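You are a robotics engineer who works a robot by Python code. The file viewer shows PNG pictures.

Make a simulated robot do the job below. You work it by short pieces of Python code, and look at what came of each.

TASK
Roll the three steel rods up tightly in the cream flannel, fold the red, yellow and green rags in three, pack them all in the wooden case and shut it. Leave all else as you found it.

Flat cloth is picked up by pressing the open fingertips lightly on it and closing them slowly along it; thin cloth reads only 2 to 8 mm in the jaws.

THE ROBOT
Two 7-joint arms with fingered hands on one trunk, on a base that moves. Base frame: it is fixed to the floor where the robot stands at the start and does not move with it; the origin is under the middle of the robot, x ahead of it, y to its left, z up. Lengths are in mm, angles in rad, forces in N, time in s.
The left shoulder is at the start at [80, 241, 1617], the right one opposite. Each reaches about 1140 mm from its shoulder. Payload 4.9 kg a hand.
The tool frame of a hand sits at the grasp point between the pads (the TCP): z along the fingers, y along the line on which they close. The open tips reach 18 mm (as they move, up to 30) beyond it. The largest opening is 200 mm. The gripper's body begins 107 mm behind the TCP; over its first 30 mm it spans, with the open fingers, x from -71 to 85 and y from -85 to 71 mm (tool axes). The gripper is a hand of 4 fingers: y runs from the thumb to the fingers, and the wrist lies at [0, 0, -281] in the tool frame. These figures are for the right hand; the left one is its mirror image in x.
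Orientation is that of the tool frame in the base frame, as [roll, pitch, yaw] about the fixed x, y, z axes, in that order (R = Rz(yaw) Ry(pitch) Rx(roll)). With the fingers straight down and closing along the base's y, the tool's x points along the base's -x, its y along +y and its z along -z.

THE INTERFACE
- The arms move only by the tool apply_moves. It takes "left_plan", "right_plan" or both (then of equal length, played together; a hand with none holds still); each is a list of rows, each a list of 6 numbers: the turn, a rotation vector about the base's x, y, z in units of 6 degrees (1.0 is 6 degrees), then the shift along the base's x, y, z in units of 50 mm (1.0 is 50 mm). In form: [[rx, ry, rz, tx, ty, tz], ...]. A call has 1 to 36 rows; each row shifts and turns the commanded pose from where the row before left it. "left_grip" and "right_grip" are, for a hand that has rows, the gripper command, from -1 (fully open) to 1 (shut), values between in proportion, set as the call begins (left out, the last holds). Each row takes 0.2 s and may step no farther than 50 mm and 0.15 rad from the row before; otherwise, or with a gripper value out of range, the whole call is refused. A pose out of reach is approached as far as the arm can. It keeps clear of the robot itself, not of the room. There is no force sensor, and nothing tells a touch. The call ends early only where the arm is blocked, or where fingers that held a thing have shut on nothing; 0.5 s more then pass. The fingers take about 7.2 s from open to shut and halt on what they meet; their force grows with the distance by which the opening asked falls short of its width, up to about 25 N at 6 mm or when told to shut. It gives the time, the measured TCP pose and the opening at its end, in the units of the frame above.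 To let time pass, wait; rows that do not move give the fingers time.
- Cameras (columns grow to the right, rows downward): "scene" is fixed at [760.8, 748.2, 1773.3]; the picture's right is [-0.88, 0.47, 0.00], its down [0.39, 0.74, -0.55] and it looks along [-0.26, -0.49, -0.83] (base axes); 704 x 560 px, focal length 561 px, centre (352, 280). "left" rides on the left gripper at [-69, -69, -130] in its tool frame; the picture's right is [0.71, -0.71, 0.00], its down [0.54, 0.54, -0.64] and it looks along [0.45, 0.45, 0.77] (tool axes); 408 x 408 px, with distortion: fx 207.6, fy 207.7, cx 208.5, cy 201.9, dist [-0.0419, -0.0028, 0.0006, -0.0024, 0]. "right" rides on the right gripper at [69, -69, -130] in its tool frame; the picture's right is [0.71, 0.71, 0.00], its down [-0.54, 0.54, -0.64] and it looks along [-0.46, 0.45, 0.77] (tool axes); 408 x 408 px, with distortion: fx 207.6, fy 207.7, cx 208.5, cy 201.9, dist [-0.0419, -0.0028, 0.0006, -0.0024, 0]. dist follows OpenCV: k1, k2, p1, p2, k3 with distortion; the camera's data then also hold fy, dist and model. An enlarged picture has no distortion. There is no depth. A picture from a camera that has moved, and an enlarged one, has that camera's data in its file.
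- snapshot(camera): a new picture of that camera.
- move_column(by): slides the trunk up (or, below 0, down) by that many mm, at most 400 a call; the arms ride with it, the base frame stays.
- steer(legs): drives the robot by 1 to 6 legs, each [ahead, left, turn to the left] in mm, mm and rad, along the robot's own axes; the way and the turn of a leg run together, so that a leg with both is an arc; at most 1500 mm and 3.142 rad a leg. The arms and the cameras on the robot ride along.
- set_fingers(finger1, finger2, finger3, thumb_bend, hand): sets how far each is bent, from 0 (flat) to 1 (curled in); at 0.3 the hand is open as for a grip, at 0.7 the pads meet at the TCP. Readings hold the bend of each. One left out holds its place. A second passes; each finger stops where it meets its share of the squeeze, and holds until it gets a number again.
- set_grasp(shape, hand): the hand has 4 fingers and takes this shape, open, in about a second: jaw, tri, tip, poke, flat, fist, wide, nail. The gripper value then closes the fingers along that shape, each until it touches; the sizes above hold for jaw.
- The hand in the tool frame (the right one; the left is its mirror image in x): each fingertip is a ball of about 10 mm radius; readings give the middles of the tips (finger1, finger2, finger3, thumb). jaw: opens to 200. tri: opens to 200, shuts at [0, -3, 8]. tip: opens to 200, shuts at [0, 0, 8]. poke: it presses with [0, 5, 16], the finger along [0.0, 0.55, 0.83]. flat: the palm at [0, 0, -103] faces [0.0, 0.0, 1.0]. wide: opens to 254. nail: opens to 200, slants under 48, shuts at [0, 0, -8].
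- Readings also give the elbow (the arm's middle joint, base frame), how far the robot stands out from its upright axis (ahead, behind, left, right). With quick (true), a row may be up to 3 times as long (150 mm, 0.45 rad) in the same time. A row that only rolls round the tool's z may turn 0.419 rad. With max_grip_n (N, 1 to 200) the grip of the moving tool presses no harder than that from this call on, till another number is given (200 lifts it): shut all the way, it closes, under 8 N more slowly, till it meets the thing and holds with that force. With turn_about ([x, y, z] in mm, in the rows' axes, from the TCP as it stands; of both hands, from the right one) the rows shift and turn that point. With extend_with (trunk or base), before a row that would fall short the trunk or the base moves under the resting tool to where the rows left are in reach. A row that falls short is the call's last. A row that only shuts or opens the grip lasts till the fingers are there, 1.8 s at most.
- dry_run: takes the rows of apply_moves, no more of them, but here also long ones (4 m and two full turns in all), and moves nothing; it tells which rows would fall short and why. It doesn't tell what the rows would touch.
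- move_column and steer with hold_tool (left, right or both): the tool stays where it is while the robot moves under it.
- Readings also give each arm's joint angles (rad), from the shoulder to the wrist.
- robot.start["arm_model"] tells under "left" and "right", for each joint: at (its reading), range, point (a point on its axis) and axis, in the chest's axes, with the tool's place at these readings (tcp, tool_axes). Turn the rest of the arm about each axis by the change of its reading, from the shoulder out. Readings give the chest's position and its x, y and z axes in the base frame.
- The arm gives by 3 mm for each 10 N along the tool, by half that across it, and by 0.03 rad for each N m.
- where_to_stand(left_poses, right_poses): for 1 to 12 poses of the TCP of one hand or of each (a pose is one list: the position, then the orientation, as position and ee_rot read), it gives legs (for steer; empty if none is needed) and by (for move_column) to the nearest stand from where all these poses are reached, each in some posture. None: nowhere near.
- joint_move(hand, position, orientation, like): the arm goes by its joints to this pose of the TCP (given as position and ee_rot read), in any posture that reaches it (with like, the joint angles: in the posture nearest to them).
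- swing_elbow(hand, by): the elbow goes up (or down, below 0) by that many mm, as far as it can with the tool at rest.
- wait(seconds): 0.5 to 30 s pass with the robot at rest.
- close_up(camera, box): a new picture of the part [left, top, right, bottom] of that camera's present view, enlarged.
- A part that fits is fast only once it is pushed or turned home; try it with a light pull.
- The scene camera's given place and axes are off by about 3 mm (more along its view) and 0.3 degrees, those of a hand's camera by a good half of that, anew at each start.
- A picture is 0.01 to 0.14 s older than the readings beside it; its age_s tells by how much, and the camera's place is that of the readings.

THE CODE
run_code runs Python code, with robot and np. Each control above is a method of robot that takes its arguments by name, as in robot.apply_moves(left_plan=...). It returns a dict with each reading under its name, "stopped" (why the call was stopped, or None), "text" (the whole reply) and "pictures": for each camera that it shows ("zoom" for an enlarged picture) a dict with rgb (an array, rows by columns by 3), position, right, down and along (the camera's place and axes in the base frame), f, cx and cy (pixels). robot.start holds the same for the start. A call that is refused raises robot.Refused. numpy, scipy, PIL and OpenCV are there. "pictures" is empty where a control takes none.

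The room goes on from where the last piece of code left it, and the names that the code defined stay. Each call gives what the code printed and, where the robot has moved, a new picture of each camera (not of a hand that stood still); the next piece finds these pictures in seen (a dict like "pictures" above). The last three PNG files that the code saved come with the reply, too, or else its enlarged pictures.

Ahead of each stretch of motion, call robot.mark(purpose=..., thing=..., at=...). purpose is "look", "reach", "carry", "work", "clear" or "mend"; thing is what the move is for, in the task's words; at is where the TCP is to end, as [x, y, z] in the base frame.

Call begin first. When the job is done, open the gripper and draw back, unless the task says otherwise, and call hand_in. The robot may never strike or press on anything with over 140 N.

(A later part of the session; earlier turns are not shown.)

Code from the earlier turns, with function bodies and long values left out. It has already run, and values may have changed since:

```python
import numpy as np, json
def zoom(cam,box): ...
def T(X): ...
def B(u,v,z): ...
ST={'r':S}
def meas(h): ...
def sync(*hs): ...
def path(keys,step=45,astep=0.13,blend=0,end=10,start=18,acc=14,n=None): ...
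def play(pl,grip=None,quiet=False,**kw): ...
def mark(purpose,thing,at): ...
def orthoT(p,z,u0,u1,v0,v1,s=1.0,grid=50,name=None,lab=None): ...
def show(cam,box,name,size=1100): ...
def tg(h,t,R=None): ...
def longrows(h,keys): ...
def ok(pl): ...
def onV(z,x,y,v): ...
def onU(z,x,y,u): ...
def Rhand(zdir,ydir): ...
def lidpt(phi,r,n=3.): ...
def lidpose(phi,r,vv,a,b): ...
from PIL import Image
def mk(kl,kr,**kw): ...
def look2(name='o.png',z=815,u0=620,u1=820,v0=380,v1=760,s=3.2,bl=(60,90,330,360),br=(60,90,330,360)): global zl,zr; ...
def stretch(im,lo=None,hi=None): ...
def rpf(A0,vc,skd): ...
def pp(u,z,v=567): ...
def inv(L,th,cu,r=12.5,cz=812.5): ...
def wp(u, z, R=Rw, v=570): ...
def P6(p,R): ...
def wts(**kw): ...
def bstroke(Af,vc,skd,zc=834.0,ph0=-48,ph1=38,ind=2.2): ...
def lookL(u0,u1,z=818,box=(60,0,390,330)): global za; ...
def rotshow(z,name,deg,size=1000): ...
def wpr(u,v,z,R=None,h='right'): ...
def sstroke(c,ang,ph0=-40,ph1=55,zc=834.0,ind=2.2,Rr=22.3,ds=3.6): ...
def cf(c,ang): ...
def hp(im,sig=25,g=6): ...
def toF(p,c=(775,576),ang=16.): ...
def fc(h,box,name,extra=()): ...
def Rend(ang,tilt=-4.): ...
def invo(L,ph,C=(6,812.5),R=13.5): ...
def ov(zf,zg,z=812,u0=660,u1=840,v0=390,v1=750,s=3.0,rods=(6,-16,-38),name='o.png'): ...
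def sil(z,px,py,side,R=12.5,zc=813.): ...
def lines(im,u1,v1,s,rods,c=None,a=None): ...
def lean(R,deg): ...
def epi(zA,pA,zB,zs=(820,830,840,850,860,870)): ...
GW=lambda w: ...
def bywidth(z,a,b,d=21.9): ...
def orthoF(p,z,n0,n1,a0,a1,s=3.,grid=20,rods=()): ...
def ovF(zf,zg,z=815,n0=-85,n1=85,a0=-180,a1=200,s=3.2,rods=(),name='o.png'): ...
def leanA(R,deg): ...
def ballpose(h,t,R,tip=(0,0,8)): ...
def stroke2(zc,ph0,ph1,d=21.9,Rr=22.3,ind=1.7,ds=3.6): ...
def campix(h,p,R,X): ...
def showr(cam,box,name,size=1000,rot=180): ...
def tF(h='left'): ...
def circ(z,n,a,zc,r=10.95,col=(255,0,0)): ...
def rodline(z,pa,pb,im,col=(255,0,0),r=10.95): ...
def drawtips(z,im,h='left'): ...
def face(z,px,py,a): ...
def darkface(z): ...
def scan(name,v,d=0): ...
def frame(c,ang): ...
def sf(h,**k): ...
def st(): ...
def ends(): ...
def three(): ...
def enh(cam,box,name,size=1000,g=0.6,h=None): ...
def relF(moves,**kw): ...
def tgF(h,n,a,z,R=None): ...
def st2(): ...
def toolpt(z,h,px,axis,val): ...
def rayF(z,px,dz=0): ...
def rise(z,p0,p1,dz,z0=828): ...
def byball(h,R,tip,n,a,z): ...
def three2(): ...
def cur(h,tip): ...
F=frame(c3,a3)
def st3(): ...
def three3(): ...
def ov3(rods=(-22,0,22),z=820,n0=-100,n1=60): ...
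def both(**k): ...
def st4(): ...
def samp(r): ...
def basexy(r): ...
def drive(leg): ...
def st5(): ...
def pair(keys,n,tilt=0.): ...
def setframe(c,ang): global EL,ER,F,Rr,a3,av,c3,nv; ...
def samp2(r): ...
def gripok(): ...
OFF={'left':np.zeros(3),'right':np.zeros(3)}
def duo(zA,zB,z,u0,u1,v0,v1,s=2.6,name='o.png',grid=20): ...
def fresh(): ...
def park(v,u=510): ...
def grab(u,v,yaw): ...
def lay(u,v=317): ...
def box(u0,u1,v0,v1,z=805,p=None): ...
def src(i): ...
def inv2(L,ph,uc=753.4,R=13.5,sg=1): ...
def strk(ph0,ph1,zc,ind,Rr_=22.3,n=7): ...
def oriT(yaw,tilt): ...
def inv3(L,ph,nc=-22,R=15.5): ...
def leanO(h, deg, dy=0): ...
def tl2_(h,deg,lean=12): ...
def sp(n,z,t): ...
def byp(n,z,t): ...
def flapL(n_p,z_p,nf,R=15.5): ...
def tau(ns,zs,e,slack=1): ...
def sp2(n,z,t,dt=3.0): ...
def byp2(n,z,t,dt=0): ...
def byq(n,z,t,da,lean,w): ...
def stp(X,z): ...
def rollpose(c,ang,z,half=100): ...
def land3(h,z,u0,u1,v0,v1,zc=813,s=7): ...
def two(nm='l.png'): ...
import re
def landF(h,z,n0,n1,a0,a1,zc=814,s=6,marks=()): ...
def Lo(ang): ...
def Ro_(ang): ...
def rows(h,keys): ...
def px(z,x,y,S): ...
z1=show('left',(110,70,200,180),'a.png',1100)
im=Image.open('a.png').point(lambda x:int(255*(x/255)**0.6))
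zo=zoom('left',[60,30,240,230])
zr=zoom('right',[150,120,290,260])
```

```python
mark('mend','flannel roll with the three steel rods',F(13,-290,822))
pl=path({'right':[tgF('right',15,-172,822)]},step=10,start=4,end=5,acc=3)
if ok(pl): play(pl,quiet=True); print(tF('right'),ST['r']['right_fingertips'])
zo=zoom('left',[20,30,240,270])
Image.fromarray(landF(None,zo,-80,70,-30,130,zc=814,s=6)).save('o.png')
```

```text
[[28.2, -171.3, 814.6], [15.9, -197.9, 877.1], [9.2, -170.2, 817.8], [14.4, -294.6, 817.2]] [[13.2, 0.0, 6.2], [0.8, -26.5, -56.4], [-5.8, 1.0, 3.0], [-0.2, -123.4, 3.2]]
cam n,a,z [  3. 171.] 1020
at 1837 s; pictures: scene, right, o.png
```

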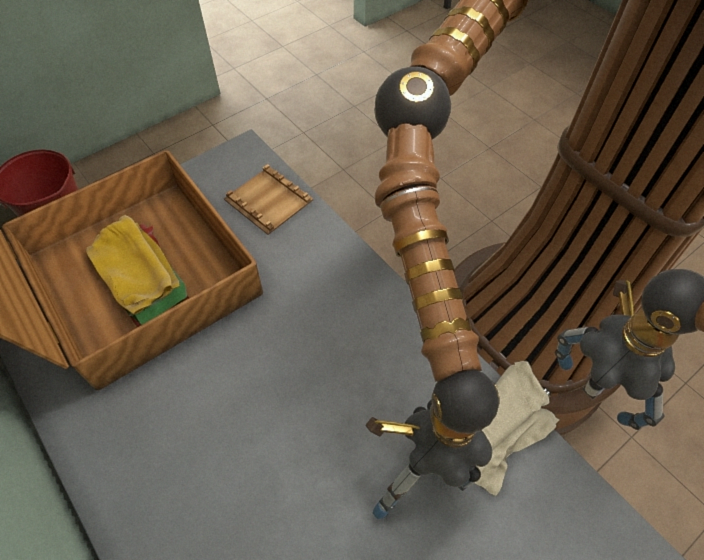

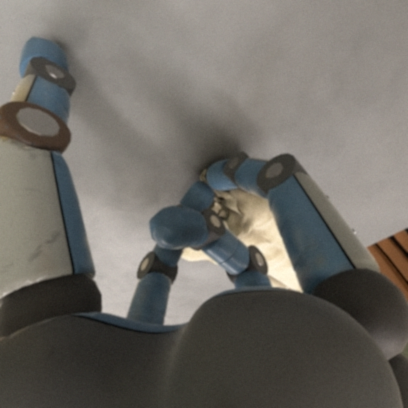

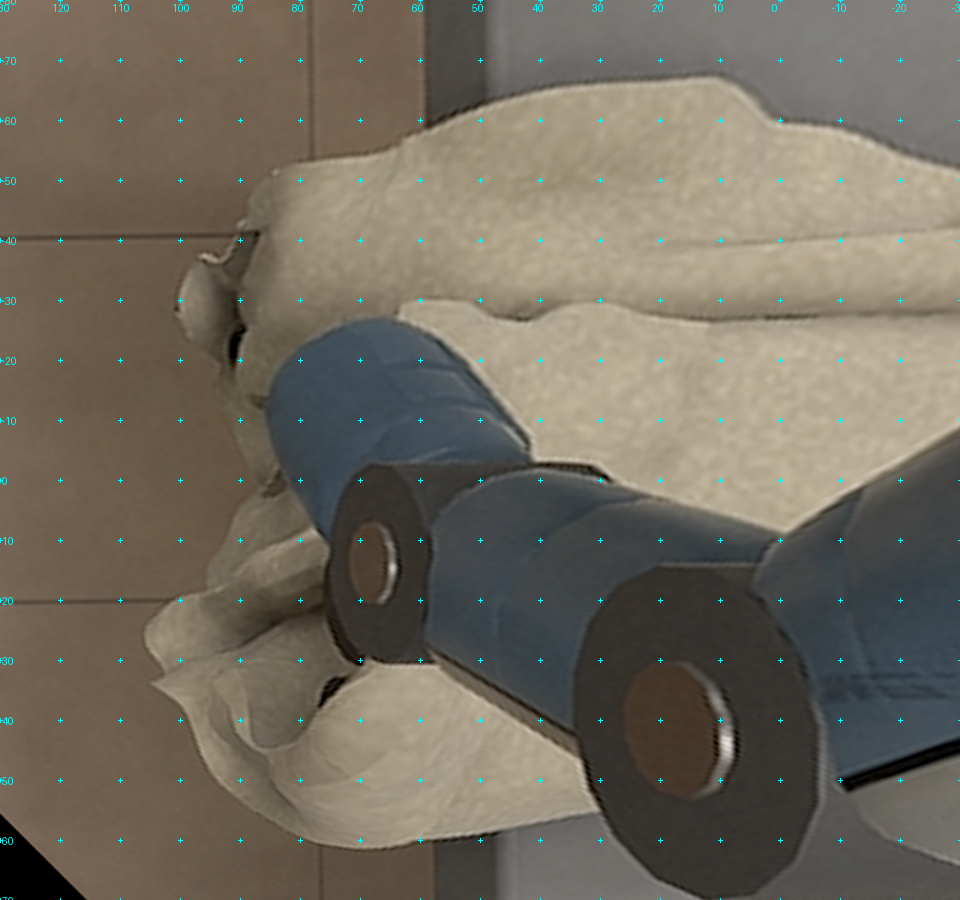

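```python
r=drive([140,-4,0]); sync('left','right')
for h in OFF: OFF[h]=np.zeros(3)
print(tF('right'),ST['r']['right_fingertips'],T(meas('right')[0]),T(meas('left')[0]))
zs=zoom('scene',[350,350,600,560]); orthoT(zs,808,340,760,380,660,s=3,grid=20).rotate(90,expand=True).save('o.png')
zl=zoom('left',[20,30,300,310]); Image.fromarray(np.array(Image.fromarray(zl['rgb']).resize((1000,1000),Image.LANCZOS))).point(lambda x:int(255*(x/255)**0.8)).save('l.png')
```

```text
steer None [ 43.2 265.4] 0.173
[[33.3, -312.4, 814.3], [21.0, -339.0, 876.9], [14.1, -313.0, 817.5], [19.7, -435.8, 817.1]] [[13.2, 0.0, 6.2], [0.8, -26.5, -56.4], [-6.0, -0.6, 3.0], [-0.2, -123.4, 3.2]] [745.4 474.9 820.5] [471.4 555.7 889.2]
at 1843 s; pictures: scene, right, left, o.png, l.png
```

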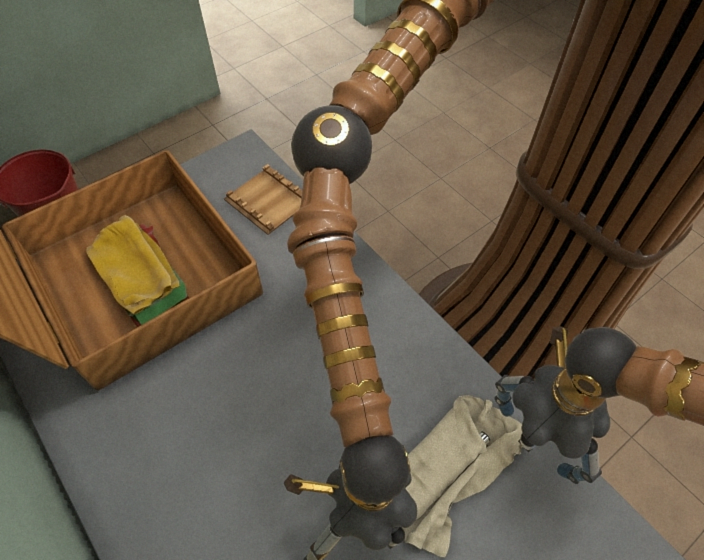

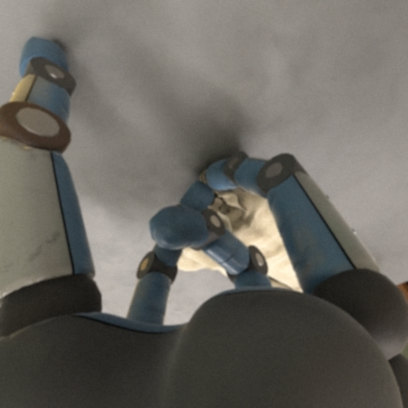

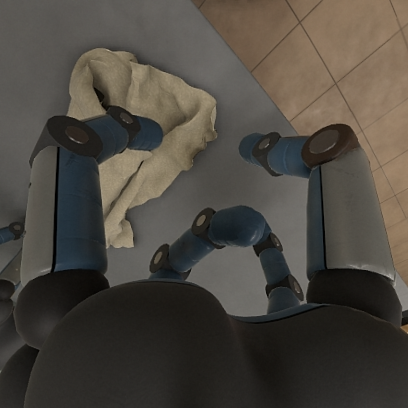

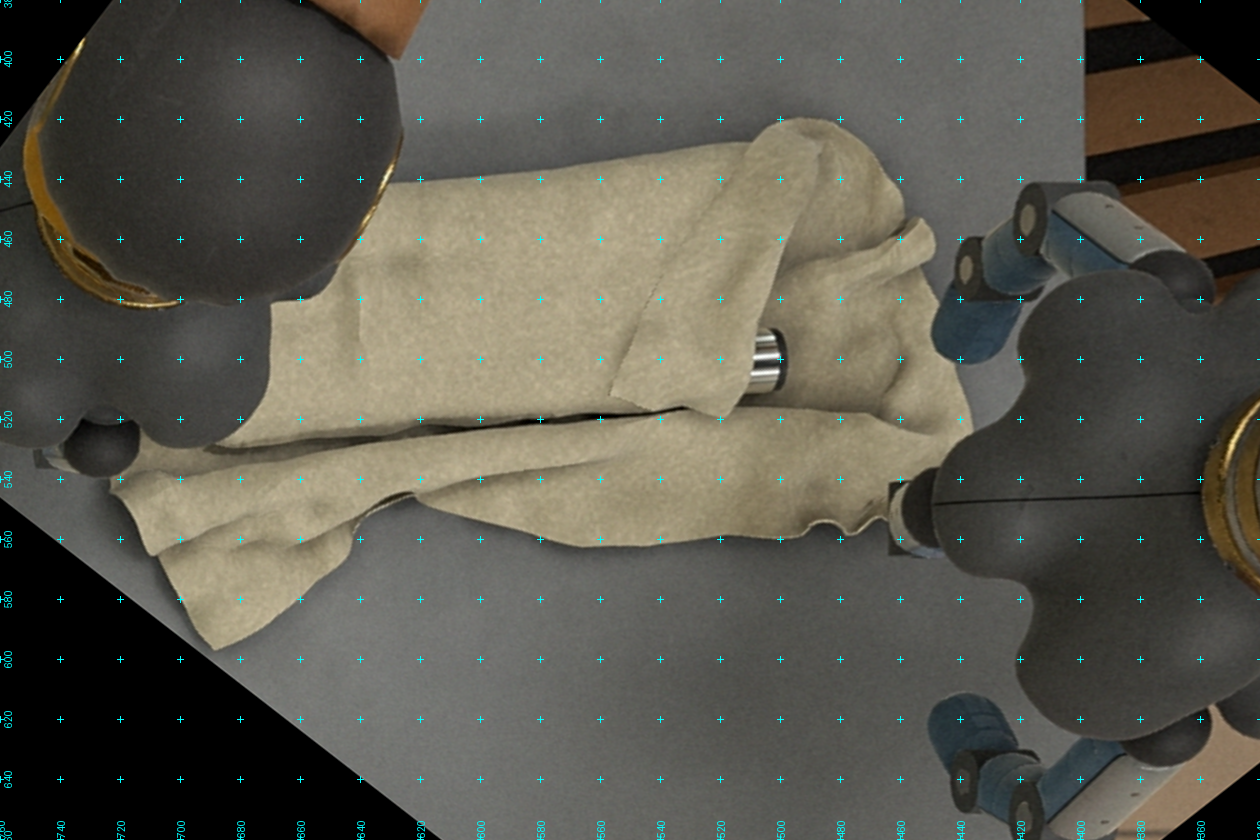

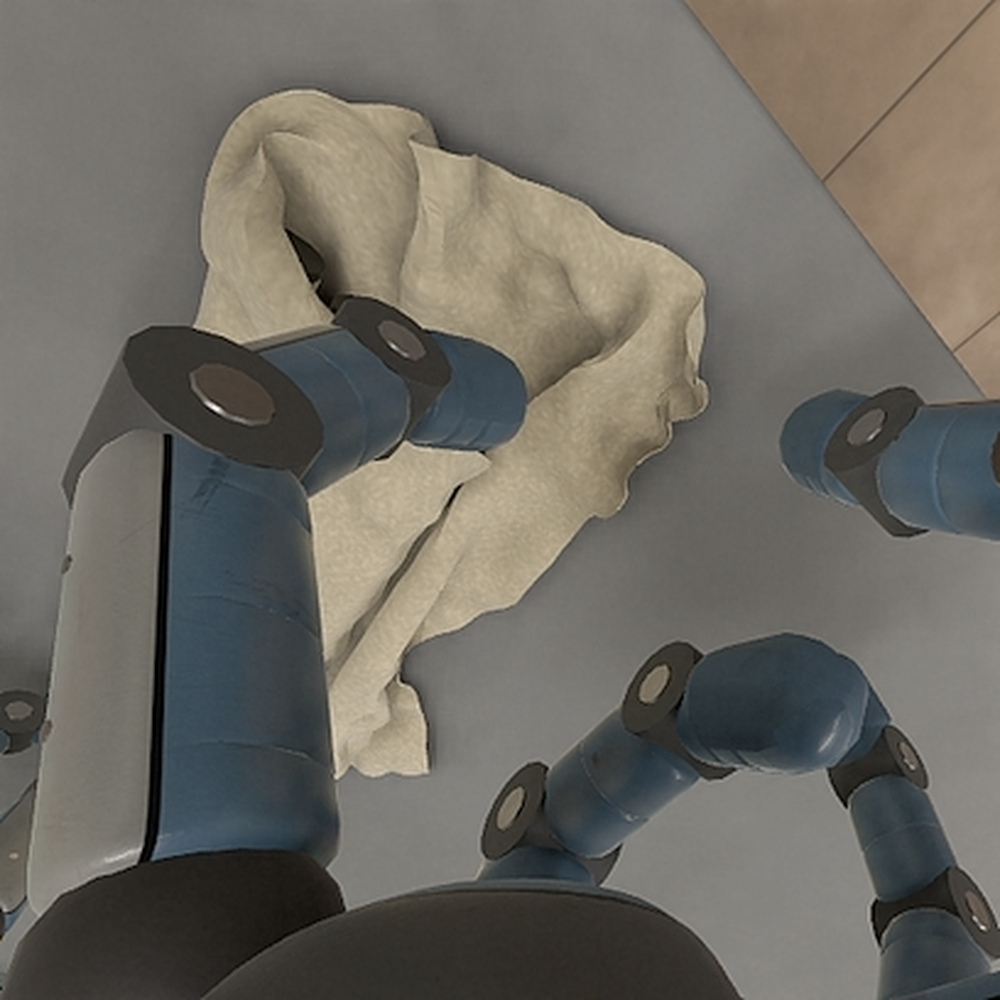

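```python
mark('clear','flannel roll with the three steel rods',B(705,560,890))
ST['r']=robot.set_fingers(hand='right',finger1=0.62,finger3=0.62); ST['r']=robot.wait(seconds=0.5)
pl=path({'right':[tg('right',(752,476,850),Ro_(-90)),tg('right',(740,500,885),Ro_(-90)),tg('right',(700,560,895),Ro_(-90))]},step=28,start=8,end=8,acc=7,blend=8)
if ok(pl): play(pl); fresh()
print(robot.dry_run(right_plan=longrows('right',[tg('right',(680,585,819),Ro_(-90))]))['text'])
zr=zoom('right',[100,60,380,340]); Image.fromarray(np.array(Image.fromarray(zr['rgb']).resize((1000,1000),Image.LANCZOS))).point(lambda x:int(255*(x/255)**0.9)).save('l.png')
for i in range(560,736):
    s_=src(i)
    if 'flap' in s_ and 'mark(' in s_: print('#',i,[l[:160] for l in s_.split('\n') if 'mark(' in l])
```

```text
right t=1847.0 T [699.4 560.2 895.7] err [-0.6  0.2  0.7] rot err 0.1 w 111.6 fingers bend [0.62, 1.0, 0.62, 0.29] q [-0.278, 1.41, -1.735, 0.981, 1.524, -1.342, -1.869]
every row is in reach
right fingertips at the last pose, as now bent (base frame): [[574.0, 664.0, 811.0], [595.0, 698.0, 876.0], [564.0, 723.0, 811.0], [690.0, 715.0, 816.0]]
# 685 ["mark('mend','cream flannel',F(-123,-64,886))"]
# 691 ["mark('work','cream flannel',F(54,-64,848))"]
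at 1847 s; pictures: scene, right, l.png
```

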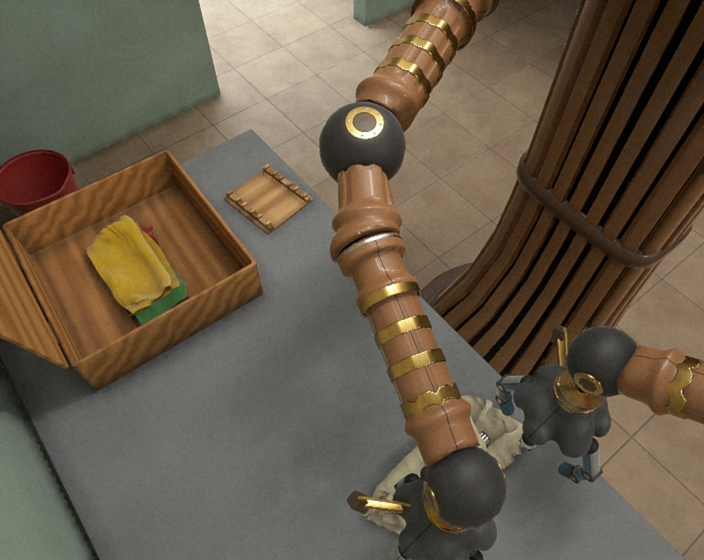

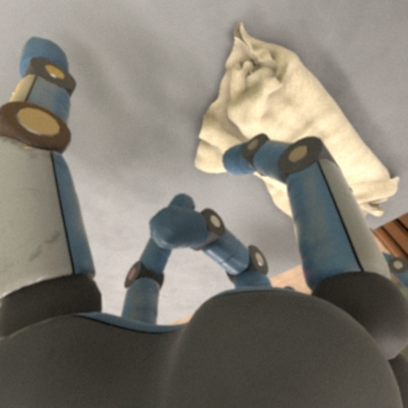

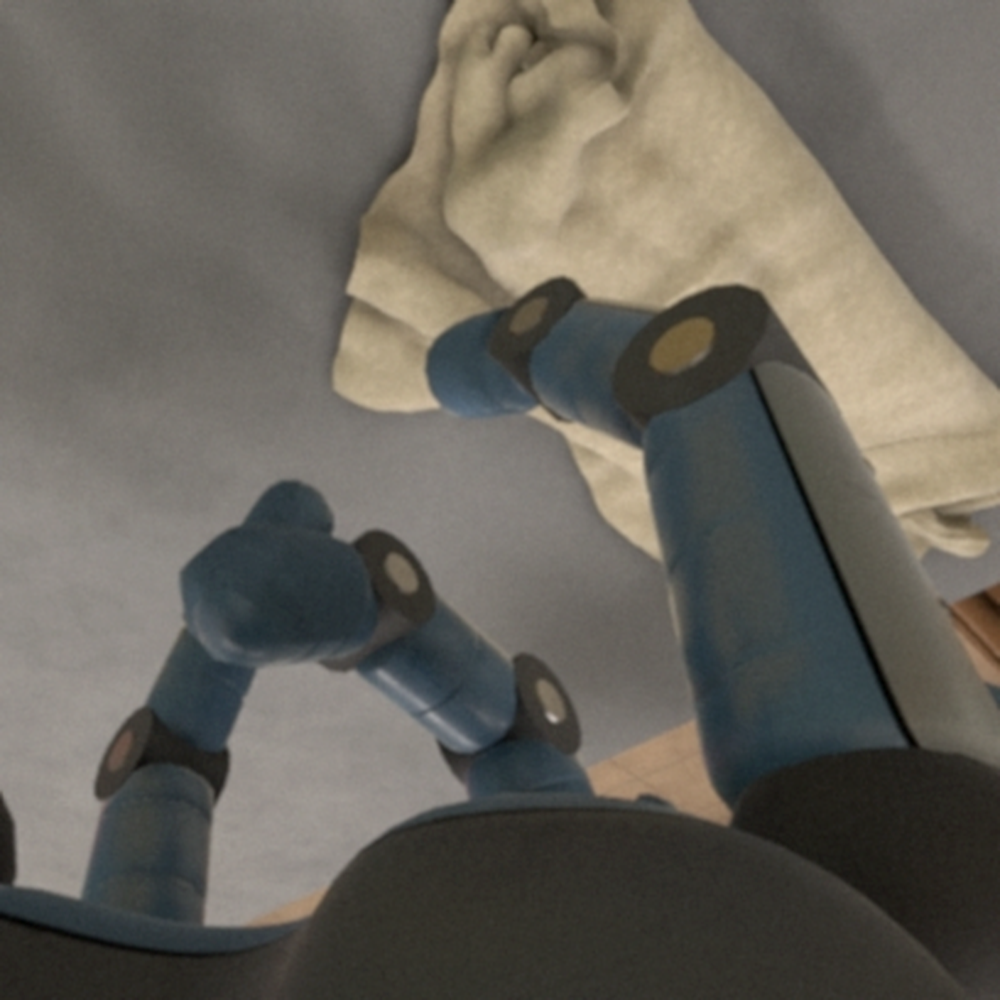

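```python
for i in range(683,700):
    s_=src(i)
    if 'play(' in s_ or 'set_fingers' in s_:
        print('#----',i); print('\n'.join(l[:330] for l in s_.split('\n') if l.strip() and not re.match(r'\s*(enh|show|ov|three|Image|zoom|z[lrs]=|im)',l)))
setframe((600,480),-90.0)
zr=zoom('right',[170,10,400,240]); zl=zoom('left',[50,30,260,260])
Image.fromarray(landF('right',zr,-140,70,-170,60,zc=806,s=5)).save('o.png')
Image.fromarray(landF('left',zl,-110,80,-10,190,zc=806,s=6)).save('l.png')
```

```text
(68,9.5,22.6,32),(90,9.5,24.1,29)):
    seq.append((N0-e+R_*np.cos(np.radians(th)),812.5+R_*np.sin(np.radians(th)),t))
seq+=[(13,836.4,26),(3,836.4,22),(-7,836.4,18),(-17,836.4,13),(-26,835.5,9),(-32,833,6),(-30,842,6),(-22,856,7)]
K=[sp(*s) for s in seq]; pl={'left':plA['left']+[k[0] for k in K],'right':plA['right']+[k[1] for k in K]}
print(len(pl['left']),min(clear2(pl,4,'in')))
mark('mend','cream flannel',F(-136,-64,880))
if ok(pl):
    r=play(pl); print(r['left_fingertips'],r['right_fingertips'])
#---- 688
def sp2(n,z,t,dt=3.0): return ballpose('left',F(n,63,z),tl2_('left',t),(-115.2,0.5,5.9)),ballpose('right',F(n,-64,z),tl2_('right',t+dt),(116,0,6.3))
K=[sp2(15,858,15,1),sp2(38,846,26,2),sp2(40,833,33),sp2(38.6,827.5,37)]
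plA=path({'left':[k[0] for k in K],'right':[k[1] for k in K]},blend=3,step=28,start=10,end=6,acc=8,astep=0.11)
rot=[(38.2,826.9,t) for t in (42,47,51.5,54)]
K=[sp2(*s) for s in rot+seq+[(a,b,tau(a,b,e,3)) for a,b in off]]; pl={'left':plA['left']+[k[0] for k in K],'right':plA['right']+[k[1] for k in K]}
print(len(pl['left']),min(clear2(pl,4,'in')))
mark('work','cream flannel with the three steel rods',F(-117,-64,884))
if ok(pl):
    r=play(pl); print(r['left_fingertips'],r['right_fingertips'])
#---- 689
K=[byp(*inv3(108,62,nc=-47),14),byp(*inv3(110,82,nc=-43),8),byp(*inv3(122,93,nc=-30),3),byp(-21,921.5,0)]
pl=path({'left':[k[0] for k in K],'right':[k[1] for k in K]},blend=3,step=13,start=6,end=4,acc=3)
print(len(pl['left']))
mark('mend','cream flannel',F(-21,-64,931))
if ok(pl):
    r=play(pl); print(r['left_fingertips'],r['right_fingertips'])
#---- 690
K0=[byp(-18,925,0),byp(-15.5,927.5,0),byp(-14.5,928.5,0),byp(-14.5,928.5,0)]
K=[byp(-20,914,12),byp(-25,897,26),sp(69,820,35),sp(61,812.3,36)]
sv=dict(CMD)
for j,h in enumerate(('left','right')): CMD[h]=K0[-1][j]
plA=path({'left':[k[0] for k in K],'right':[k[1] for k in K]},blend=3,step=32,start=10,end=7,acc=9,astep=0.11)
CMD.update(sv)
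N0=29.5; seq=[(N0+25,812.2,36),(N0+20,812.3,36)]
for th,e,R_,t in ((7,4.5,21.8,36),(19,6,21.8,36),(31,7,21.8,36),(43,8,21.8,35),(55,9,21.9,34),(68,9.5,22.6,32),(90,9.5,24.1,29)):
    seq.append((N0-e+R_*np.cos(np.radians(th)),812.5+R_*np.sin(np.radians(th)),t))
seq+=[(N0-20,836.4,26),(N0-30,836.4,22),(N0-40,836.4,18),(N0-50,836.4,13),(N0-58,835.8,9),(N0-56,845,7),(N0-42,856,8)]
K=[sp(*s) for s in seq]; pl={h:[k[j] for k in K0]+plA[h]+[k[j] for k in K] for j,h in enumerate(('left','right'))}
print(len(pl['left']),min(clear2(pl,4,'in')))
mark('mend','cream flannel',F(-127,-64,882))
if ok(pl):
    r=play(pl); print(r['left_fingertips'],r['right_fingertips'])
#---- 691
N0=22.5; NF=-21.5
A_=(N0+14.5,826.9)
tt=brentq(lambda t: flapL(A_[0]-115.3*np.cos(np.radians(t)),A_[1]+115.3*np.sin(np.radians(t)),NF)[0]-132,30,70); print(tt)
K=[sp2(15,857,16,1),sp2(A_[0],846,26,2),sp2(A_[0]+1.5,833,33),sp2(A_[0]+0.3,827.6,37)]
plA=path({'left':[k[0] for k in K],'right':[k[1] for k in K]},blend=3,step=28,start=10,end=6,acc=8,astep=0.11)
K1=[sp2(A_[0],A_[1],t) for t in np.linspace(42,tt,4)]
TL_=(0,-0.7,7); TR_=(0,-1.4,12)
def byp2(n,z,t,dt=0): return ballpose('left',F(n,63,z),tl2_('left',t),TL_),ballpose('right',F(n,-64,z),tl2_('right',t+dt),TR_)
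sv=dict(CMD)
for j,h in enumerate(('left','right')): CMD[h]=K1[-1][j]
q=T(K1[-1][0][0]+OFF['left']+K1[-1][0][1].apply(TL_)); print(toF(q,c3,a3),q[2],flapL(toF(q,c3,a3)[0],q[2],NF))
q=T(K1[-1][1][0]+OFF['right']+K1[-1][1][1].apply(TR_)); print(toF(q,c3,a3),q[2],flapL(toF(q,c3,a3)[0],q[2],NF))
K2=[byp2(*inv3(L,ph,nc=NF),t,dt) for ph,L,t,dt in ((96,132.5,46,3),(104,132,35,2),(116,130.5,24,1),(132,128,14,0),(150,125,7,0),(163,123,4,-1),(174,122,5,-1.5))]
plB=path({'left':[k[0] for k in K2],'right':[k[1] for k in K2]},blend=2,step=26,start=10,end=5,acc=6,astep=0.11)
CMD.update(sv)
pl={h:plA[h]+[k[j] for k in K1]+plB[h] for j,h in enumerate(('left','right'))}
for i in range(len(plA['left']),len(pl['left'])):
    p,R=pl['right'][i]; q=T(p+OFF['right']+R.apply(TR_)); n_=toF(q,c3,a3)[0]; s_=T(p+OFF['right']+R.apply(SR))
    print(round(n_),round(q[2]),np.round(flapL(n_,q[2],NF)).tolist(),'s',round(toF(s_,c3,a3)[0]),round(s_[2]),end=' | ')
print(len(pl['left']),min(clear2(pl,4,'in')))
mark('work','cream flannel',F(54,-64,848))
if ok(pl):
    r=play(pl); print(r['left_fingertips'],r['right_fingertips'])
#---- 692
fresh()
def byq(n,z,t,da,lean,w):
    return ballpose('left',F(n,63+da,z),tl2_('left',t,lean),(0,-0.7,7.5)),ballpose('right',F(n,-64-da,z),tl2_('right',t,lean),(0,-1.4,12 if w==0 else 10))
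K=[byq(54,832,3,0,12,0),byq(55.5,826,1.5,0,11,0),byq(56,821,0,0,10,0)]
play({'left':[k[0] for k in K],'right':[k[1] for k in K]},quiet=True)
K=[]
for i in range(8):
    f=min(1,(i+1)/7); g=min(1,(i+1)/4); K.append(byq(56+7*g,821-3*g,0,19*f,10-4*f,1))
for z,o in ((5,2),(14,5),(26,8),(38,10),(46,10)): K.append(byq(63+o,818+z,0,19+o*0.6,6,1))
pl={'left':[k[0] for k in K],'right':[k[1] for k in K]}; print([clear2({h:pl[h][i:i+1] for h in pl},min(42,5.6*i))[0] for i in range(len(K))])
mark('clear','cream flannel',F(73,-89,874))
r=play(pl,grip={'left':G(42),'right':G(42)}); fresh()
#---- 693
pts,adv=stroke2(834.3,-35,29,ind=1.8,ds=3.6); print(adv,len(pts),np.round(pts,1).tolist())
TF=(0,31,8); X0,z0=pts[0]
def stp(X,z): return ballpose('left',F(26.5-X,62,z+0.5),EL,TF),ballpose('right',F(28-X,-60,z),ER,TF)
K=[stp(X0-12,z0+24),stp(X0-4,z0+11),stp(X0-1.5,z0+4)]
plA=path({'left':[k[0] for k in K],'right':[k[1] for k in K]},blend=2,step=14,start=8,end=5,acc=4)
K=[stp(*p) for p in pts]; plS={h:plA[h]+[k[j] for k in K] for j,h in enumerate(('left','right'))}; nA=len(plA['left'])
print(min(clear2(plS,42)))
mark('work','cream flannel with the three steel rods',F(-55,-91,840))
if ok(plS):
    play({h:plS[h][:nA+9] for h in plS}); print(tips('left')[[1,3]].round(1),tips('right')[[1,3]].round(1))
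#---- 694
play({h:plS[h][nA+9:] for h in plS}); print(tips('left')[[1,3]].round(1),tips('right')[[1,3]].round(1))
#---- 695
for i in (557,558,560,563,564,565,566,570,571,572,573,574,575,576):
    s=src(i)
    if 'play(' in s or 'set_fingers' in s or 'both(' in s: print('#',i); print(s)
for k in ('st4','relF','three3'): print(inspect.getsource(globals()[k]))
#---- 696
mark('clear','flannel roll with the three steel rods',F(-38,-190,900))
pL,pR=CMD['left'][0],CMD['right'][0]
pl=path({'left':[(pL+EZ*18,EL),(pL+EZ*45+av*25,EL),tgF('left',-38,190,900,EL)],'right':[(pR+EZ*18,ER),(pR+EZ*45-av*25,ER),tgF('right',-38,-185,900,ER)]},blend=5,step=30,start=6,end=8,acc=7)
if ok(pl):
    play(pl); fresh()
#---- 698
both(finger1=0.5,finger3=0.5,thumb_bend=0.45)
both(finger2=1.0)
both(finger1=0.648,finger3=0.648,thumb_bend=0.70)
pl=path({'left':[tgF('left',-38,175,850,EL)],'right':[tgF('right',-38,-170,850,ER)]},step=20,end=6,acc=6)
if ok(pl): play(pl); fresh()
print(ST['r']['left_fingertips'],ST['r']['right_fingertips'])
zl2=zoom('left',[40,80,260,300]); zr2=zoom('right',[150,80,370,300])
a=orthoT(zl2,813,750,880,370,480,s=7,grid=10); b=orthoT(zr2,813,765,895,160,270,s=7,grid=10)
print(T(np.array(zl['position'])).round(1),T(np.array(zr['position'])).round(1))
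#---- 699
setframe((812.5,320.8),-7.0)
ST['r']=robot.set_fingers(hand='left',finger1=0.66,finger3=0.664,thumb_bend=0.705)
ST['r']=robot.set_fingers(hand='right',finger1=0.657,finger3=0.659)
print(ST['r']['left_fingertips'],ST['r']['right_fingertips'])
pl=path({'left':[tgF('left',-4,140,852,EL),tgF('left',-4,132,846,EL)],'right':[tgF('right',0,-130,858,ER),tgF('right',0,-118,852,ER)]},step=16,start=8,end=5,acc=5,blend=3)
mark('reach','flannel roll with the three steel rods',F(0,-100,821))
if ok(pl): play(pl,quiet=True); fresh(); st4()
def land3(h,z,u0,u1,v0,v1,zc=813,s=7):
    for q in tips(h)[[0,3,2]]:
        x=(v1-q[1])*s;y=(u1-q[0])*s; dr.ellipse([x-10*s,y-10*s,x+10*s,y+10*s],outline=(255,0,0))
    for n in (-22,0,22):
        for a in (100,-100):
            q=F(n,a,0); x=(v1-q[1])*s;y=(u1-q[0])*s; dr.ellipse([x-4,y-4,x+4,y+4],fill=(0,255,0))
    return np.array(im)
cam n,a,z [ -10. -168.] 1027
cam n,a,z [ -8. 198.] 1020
at 1847 s; pictures: o.png, l.png
```

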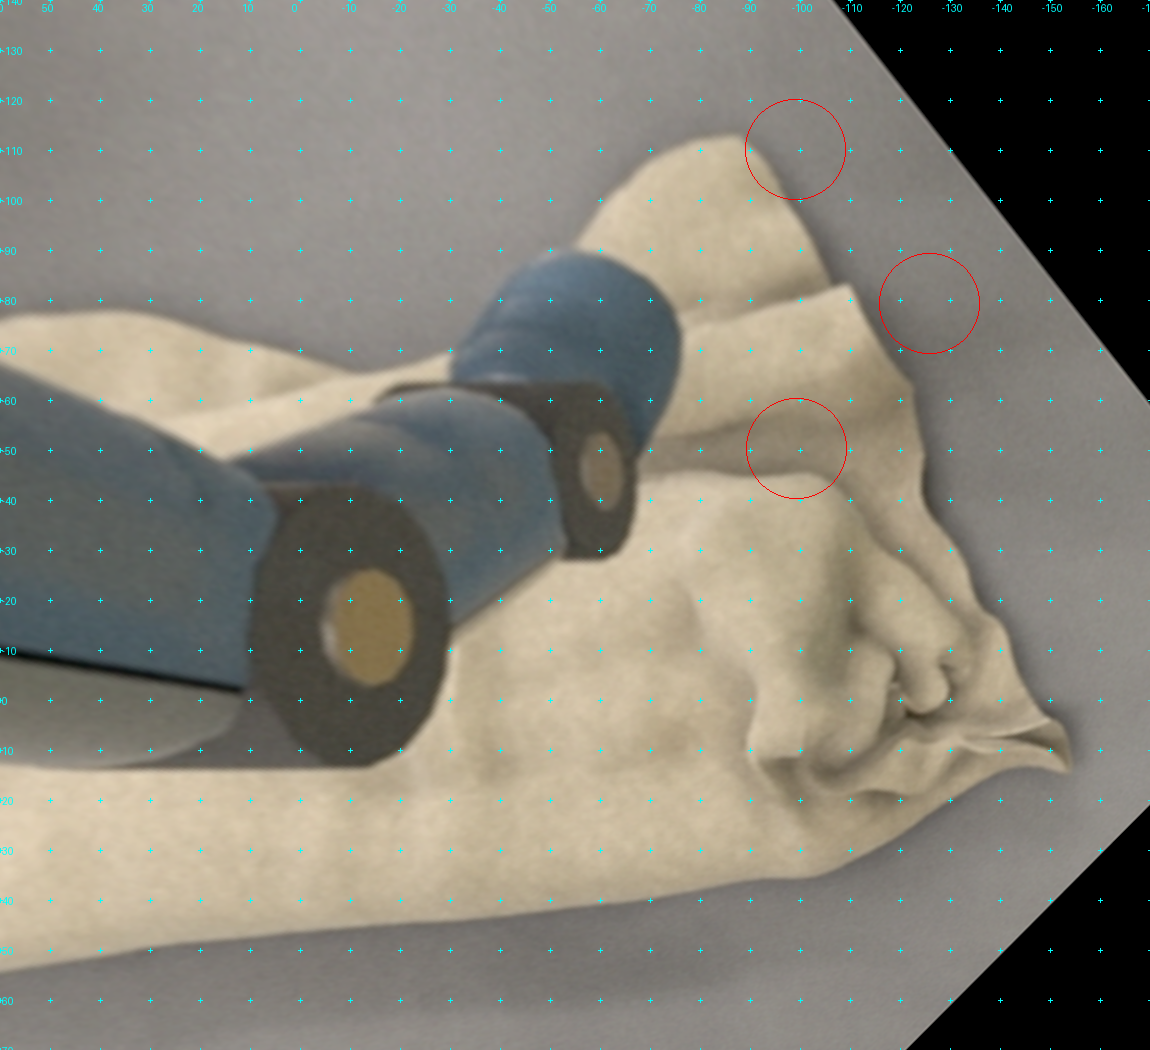

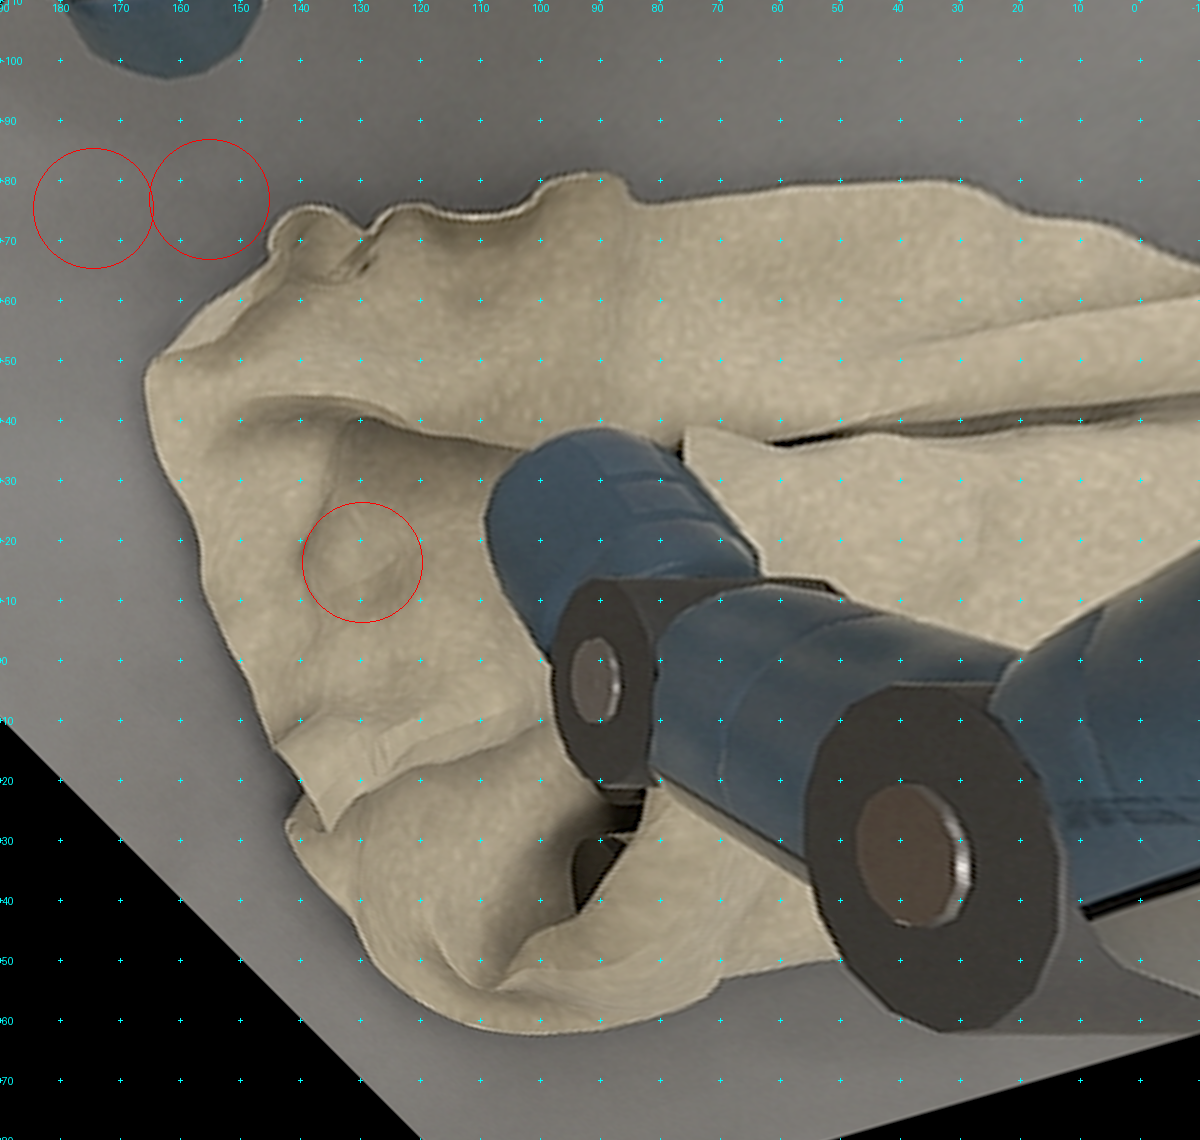

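```python
setframe((603,479),-94.2)
mark('reach','cream flannel: hem of its outer flap',B(680,572,819))
robot.set_fingers(hand='right',finger1=0.18,finger3=0.18,finger2=0.645,thumb_bend=0.56)
ST['r']=robot.set_fingers(hand='left',finger1=0.18,finger3=0.18,finger2=0.645)
pl=path({'left':[tg('left',(492,548,868),Lo(-90))],'right':[tg('right',(682,572,868),Ro_(-90))]},step=6,start=4,end=3,acc=2)
if ok(pl): play(pl,max_grip_n=200)
ST['r']=robot.wait(seconds=3.0)
print(ST['r']['left_fingertips'],ST['r']['right_fingertips'])
```

```text
left t=1851.3 T [492.2 547.8 868.2] err [-0.8  0.1  0.6] rot err 0.2 w 120.9 fingers bend [0.18, 0.64, 0.18, 0.57] q [1.061, 1.656, -2.203, 2.332, 1.164, -1.063, 1.353]
right t=1851.3 T [681.4 571.8 868. ] err [-1.2  0.   0.7] rot err 0.1 w 120.8 fingers bend [0.18, 0.64, 0.18, 0.56] q [-0.307, 1.384, -1.763, 0.969, 1.518, -1.304, -1.845]
[[-128.9, -0.4, -2.2], [-0.2, 23.6, 7.8], [127.9, -0.6, -2.0], [-0.6, -44.9, 9.7]] [[128.4, 0.3, -2.3], [-0.1, 25.0, 8.3], [-127.5, 0.2, -1.4], [0.6, -45.2, 7.3]]
at 1854 s; pictures: scene, right, left
```

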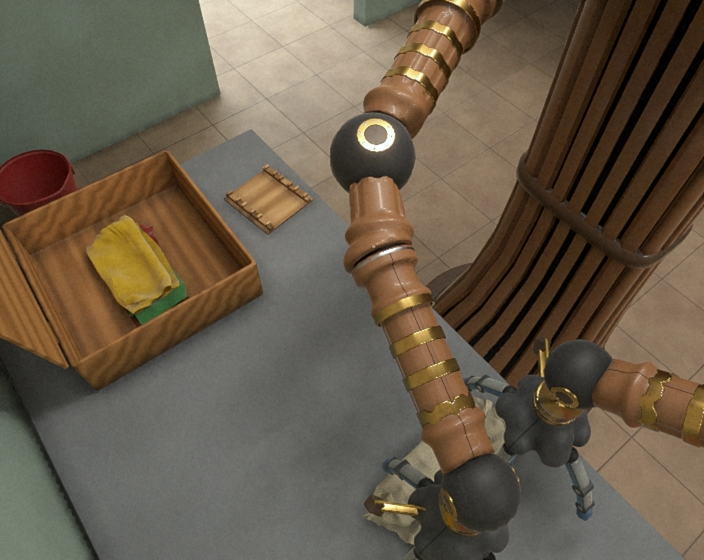

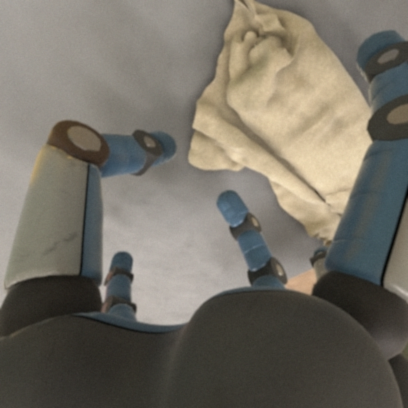

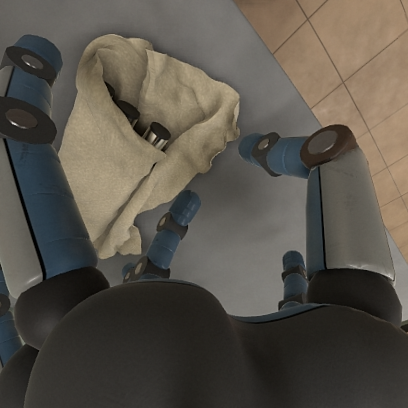

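```python
robot.set_fingers(hand='right',finger1=0.0,thumb_bend=0.648)
ST['r']=robot.set_fingers(hand='left',finger1=0.0,thumb_bend=0.648)
ST['r']=robot.wait(seconds=1.0)
print(ST['r']['left_fingertips'],ST['r']['right_fingertips'],ST['r']['left_bend'])
fresh()
zr=zoom('right',[120,10,400,290]); zl=zoom('left',[40,20,290,270])
Image.fromarray(landF('right',zr,-130,70,-170,40,zc=806,s=5)).save('o.png')
Image.fromarray(landF('left',zl,-110,80,-10,190,zc=808,s=6)).save('l.png')
```

```text
[[-139.9, 0.7, -10.2], [-0.2, 23.6, 7.8], [127.9, -0.6, -2.0], [-0.2, -25.3, 8.3]] [[141.0, -0.4, -10.1], [-0.1, 25.0, 8.3], [-127.5, 0.2, -1.4], [-0.1, -24.9, 7.2]] [0.0, 0.64, 0.18, 0.64]
cam n,a,z [ -12. -148.] 999
cam n,a,z [-14. 179.] 999
at 1857 s; pictures: scene, right, left, o.png, l.png
```

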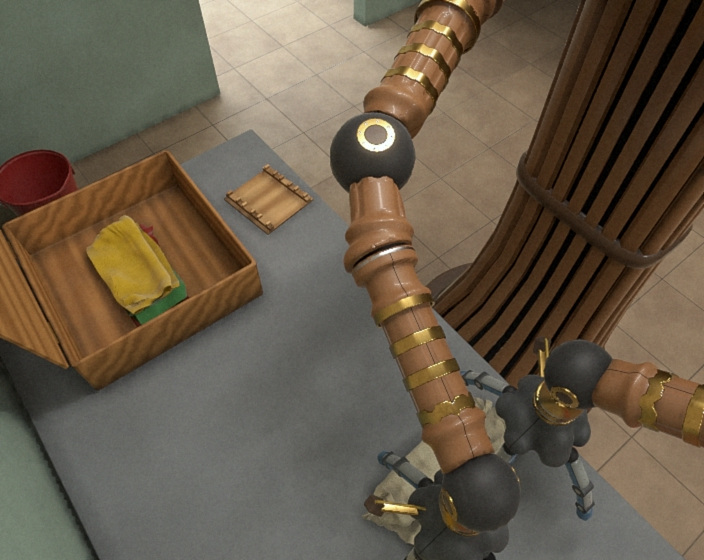

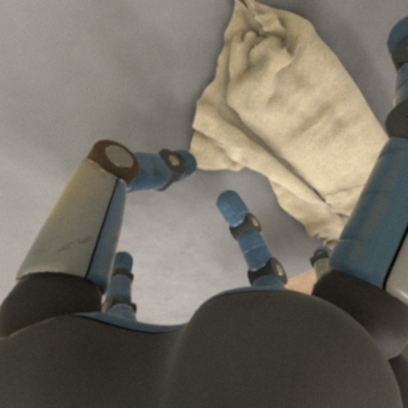

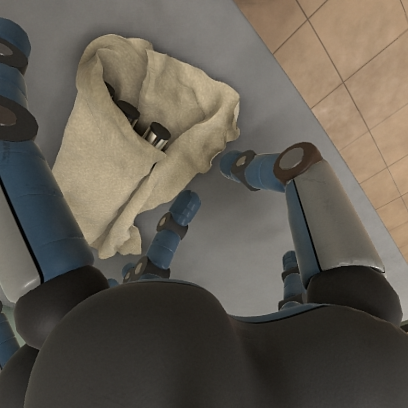

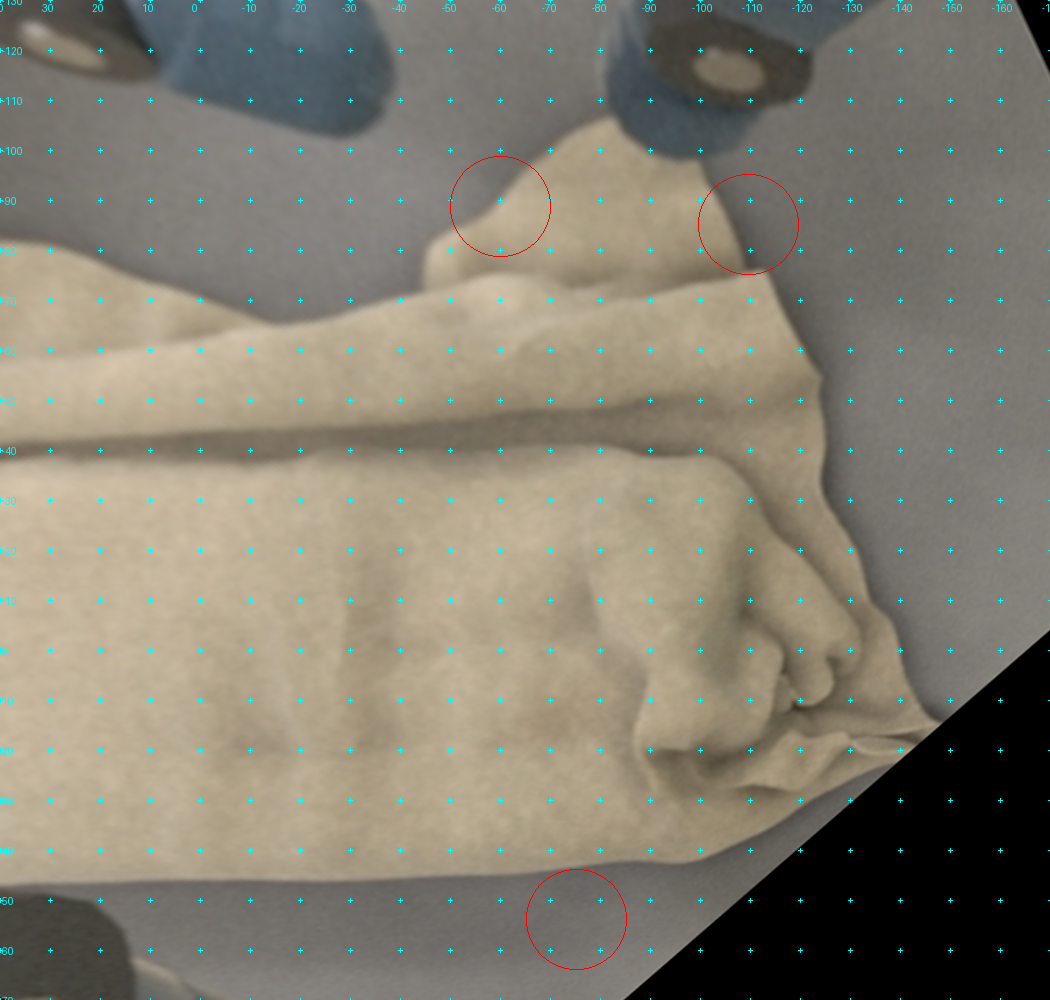

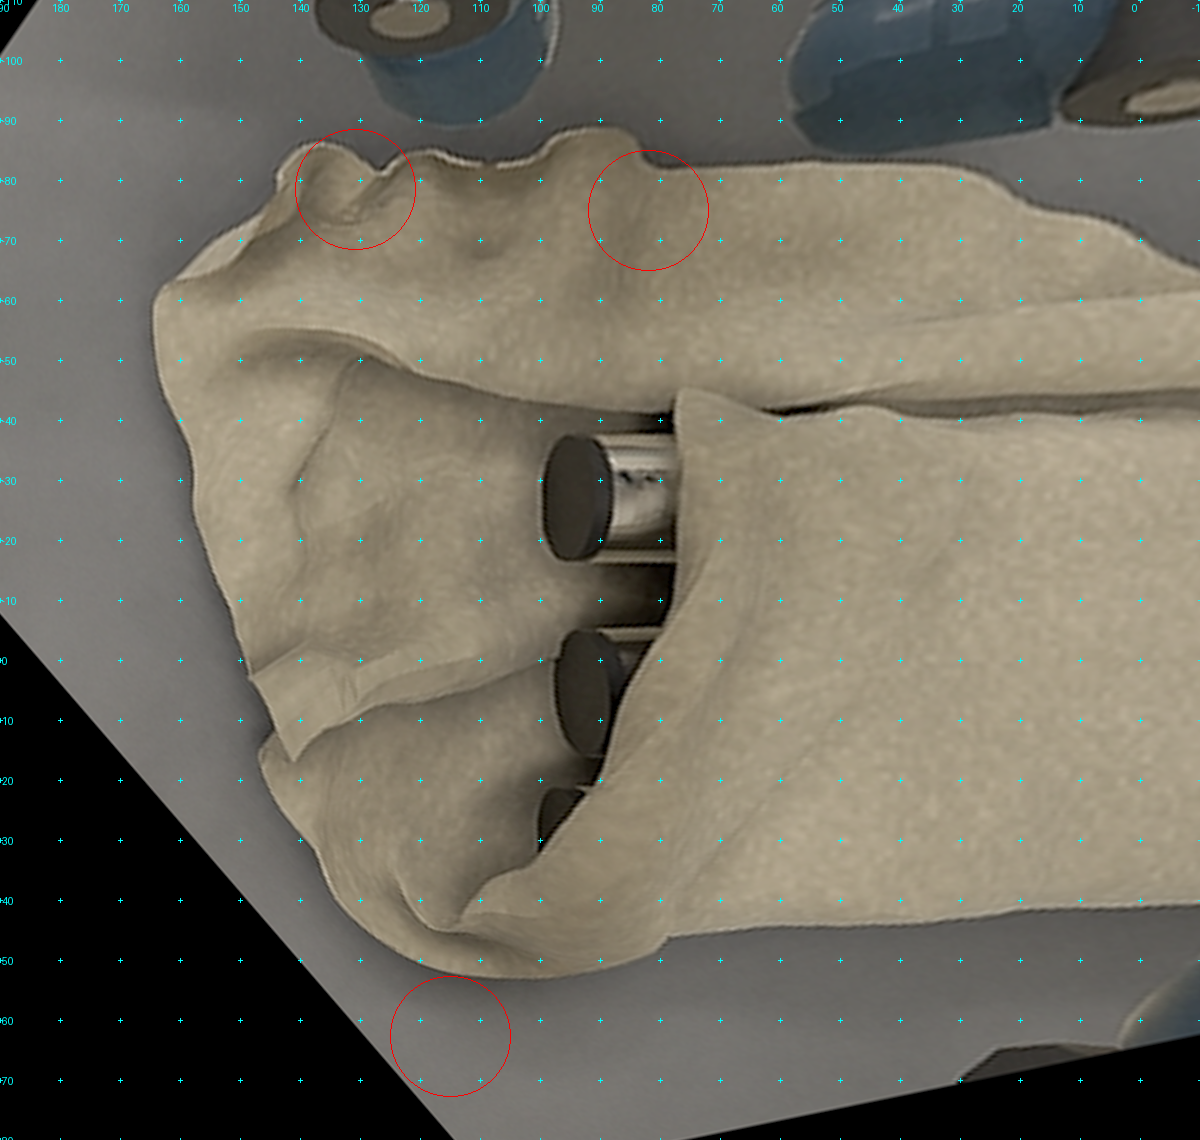

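```python
pl=path({'left':[tgF('left',-74,104,835),tgF('left',-74,104,818.8)],'right':[tgF('right',-86,-82,835),tgF('right',-86,-82,818.6)]},step=14,start=8,end=2,acc=3,blend=3)
if ok(pl): play(pl,quiet=True); print(tF('left'),tF('right'))
both(finger2=0.76,thumb_bend=0.76); ST['r']=robot.wait(seconds=0.8)
print(ST['r']['left_fingertips'],ST['r']['right_fingertips'])
def two(bl,br,name='l.png',S=850,g=0.8):
    zl=zoom('left',bl); zr=zoom('right',br)
    Image.fromarray(np.hstack([np.array(Image.fromarray(z['rgb']).resize((S,S),Image.LANCZOS)) for z in (zl,zr)])).point(lambda x:int(255*(x/255)**g)).save(name); return zl,zr
two([130,110,280,260],[140,110,290,260]);
```

```text
[[65.9, 113.9, 830.3], [-71.7, 80.9, 811.9], [-201.3, 95.7, 821.5], [-75.4, 128.2, 812.0]] [[54.8, -72.2, 829.4], [-86.7, -58.1, 811.4], [-213.1, -90.8, 821.3], [-84.2, -106.7, 812.4]]
[[-139.9, 0.7, -10.2], [-0.3, 10.9, 6.0], [127.9, -0.6, -2.0], [-0.6, -3.0, 3.2]] [[141.0, -0.4, -10.1], [-0.3, 4.5, 2.0], [-127.5, 0.2, -1.4], [0.1, -14.1, 7.0]]
at 1862 s; pictures: scene, right, left, l.png
```

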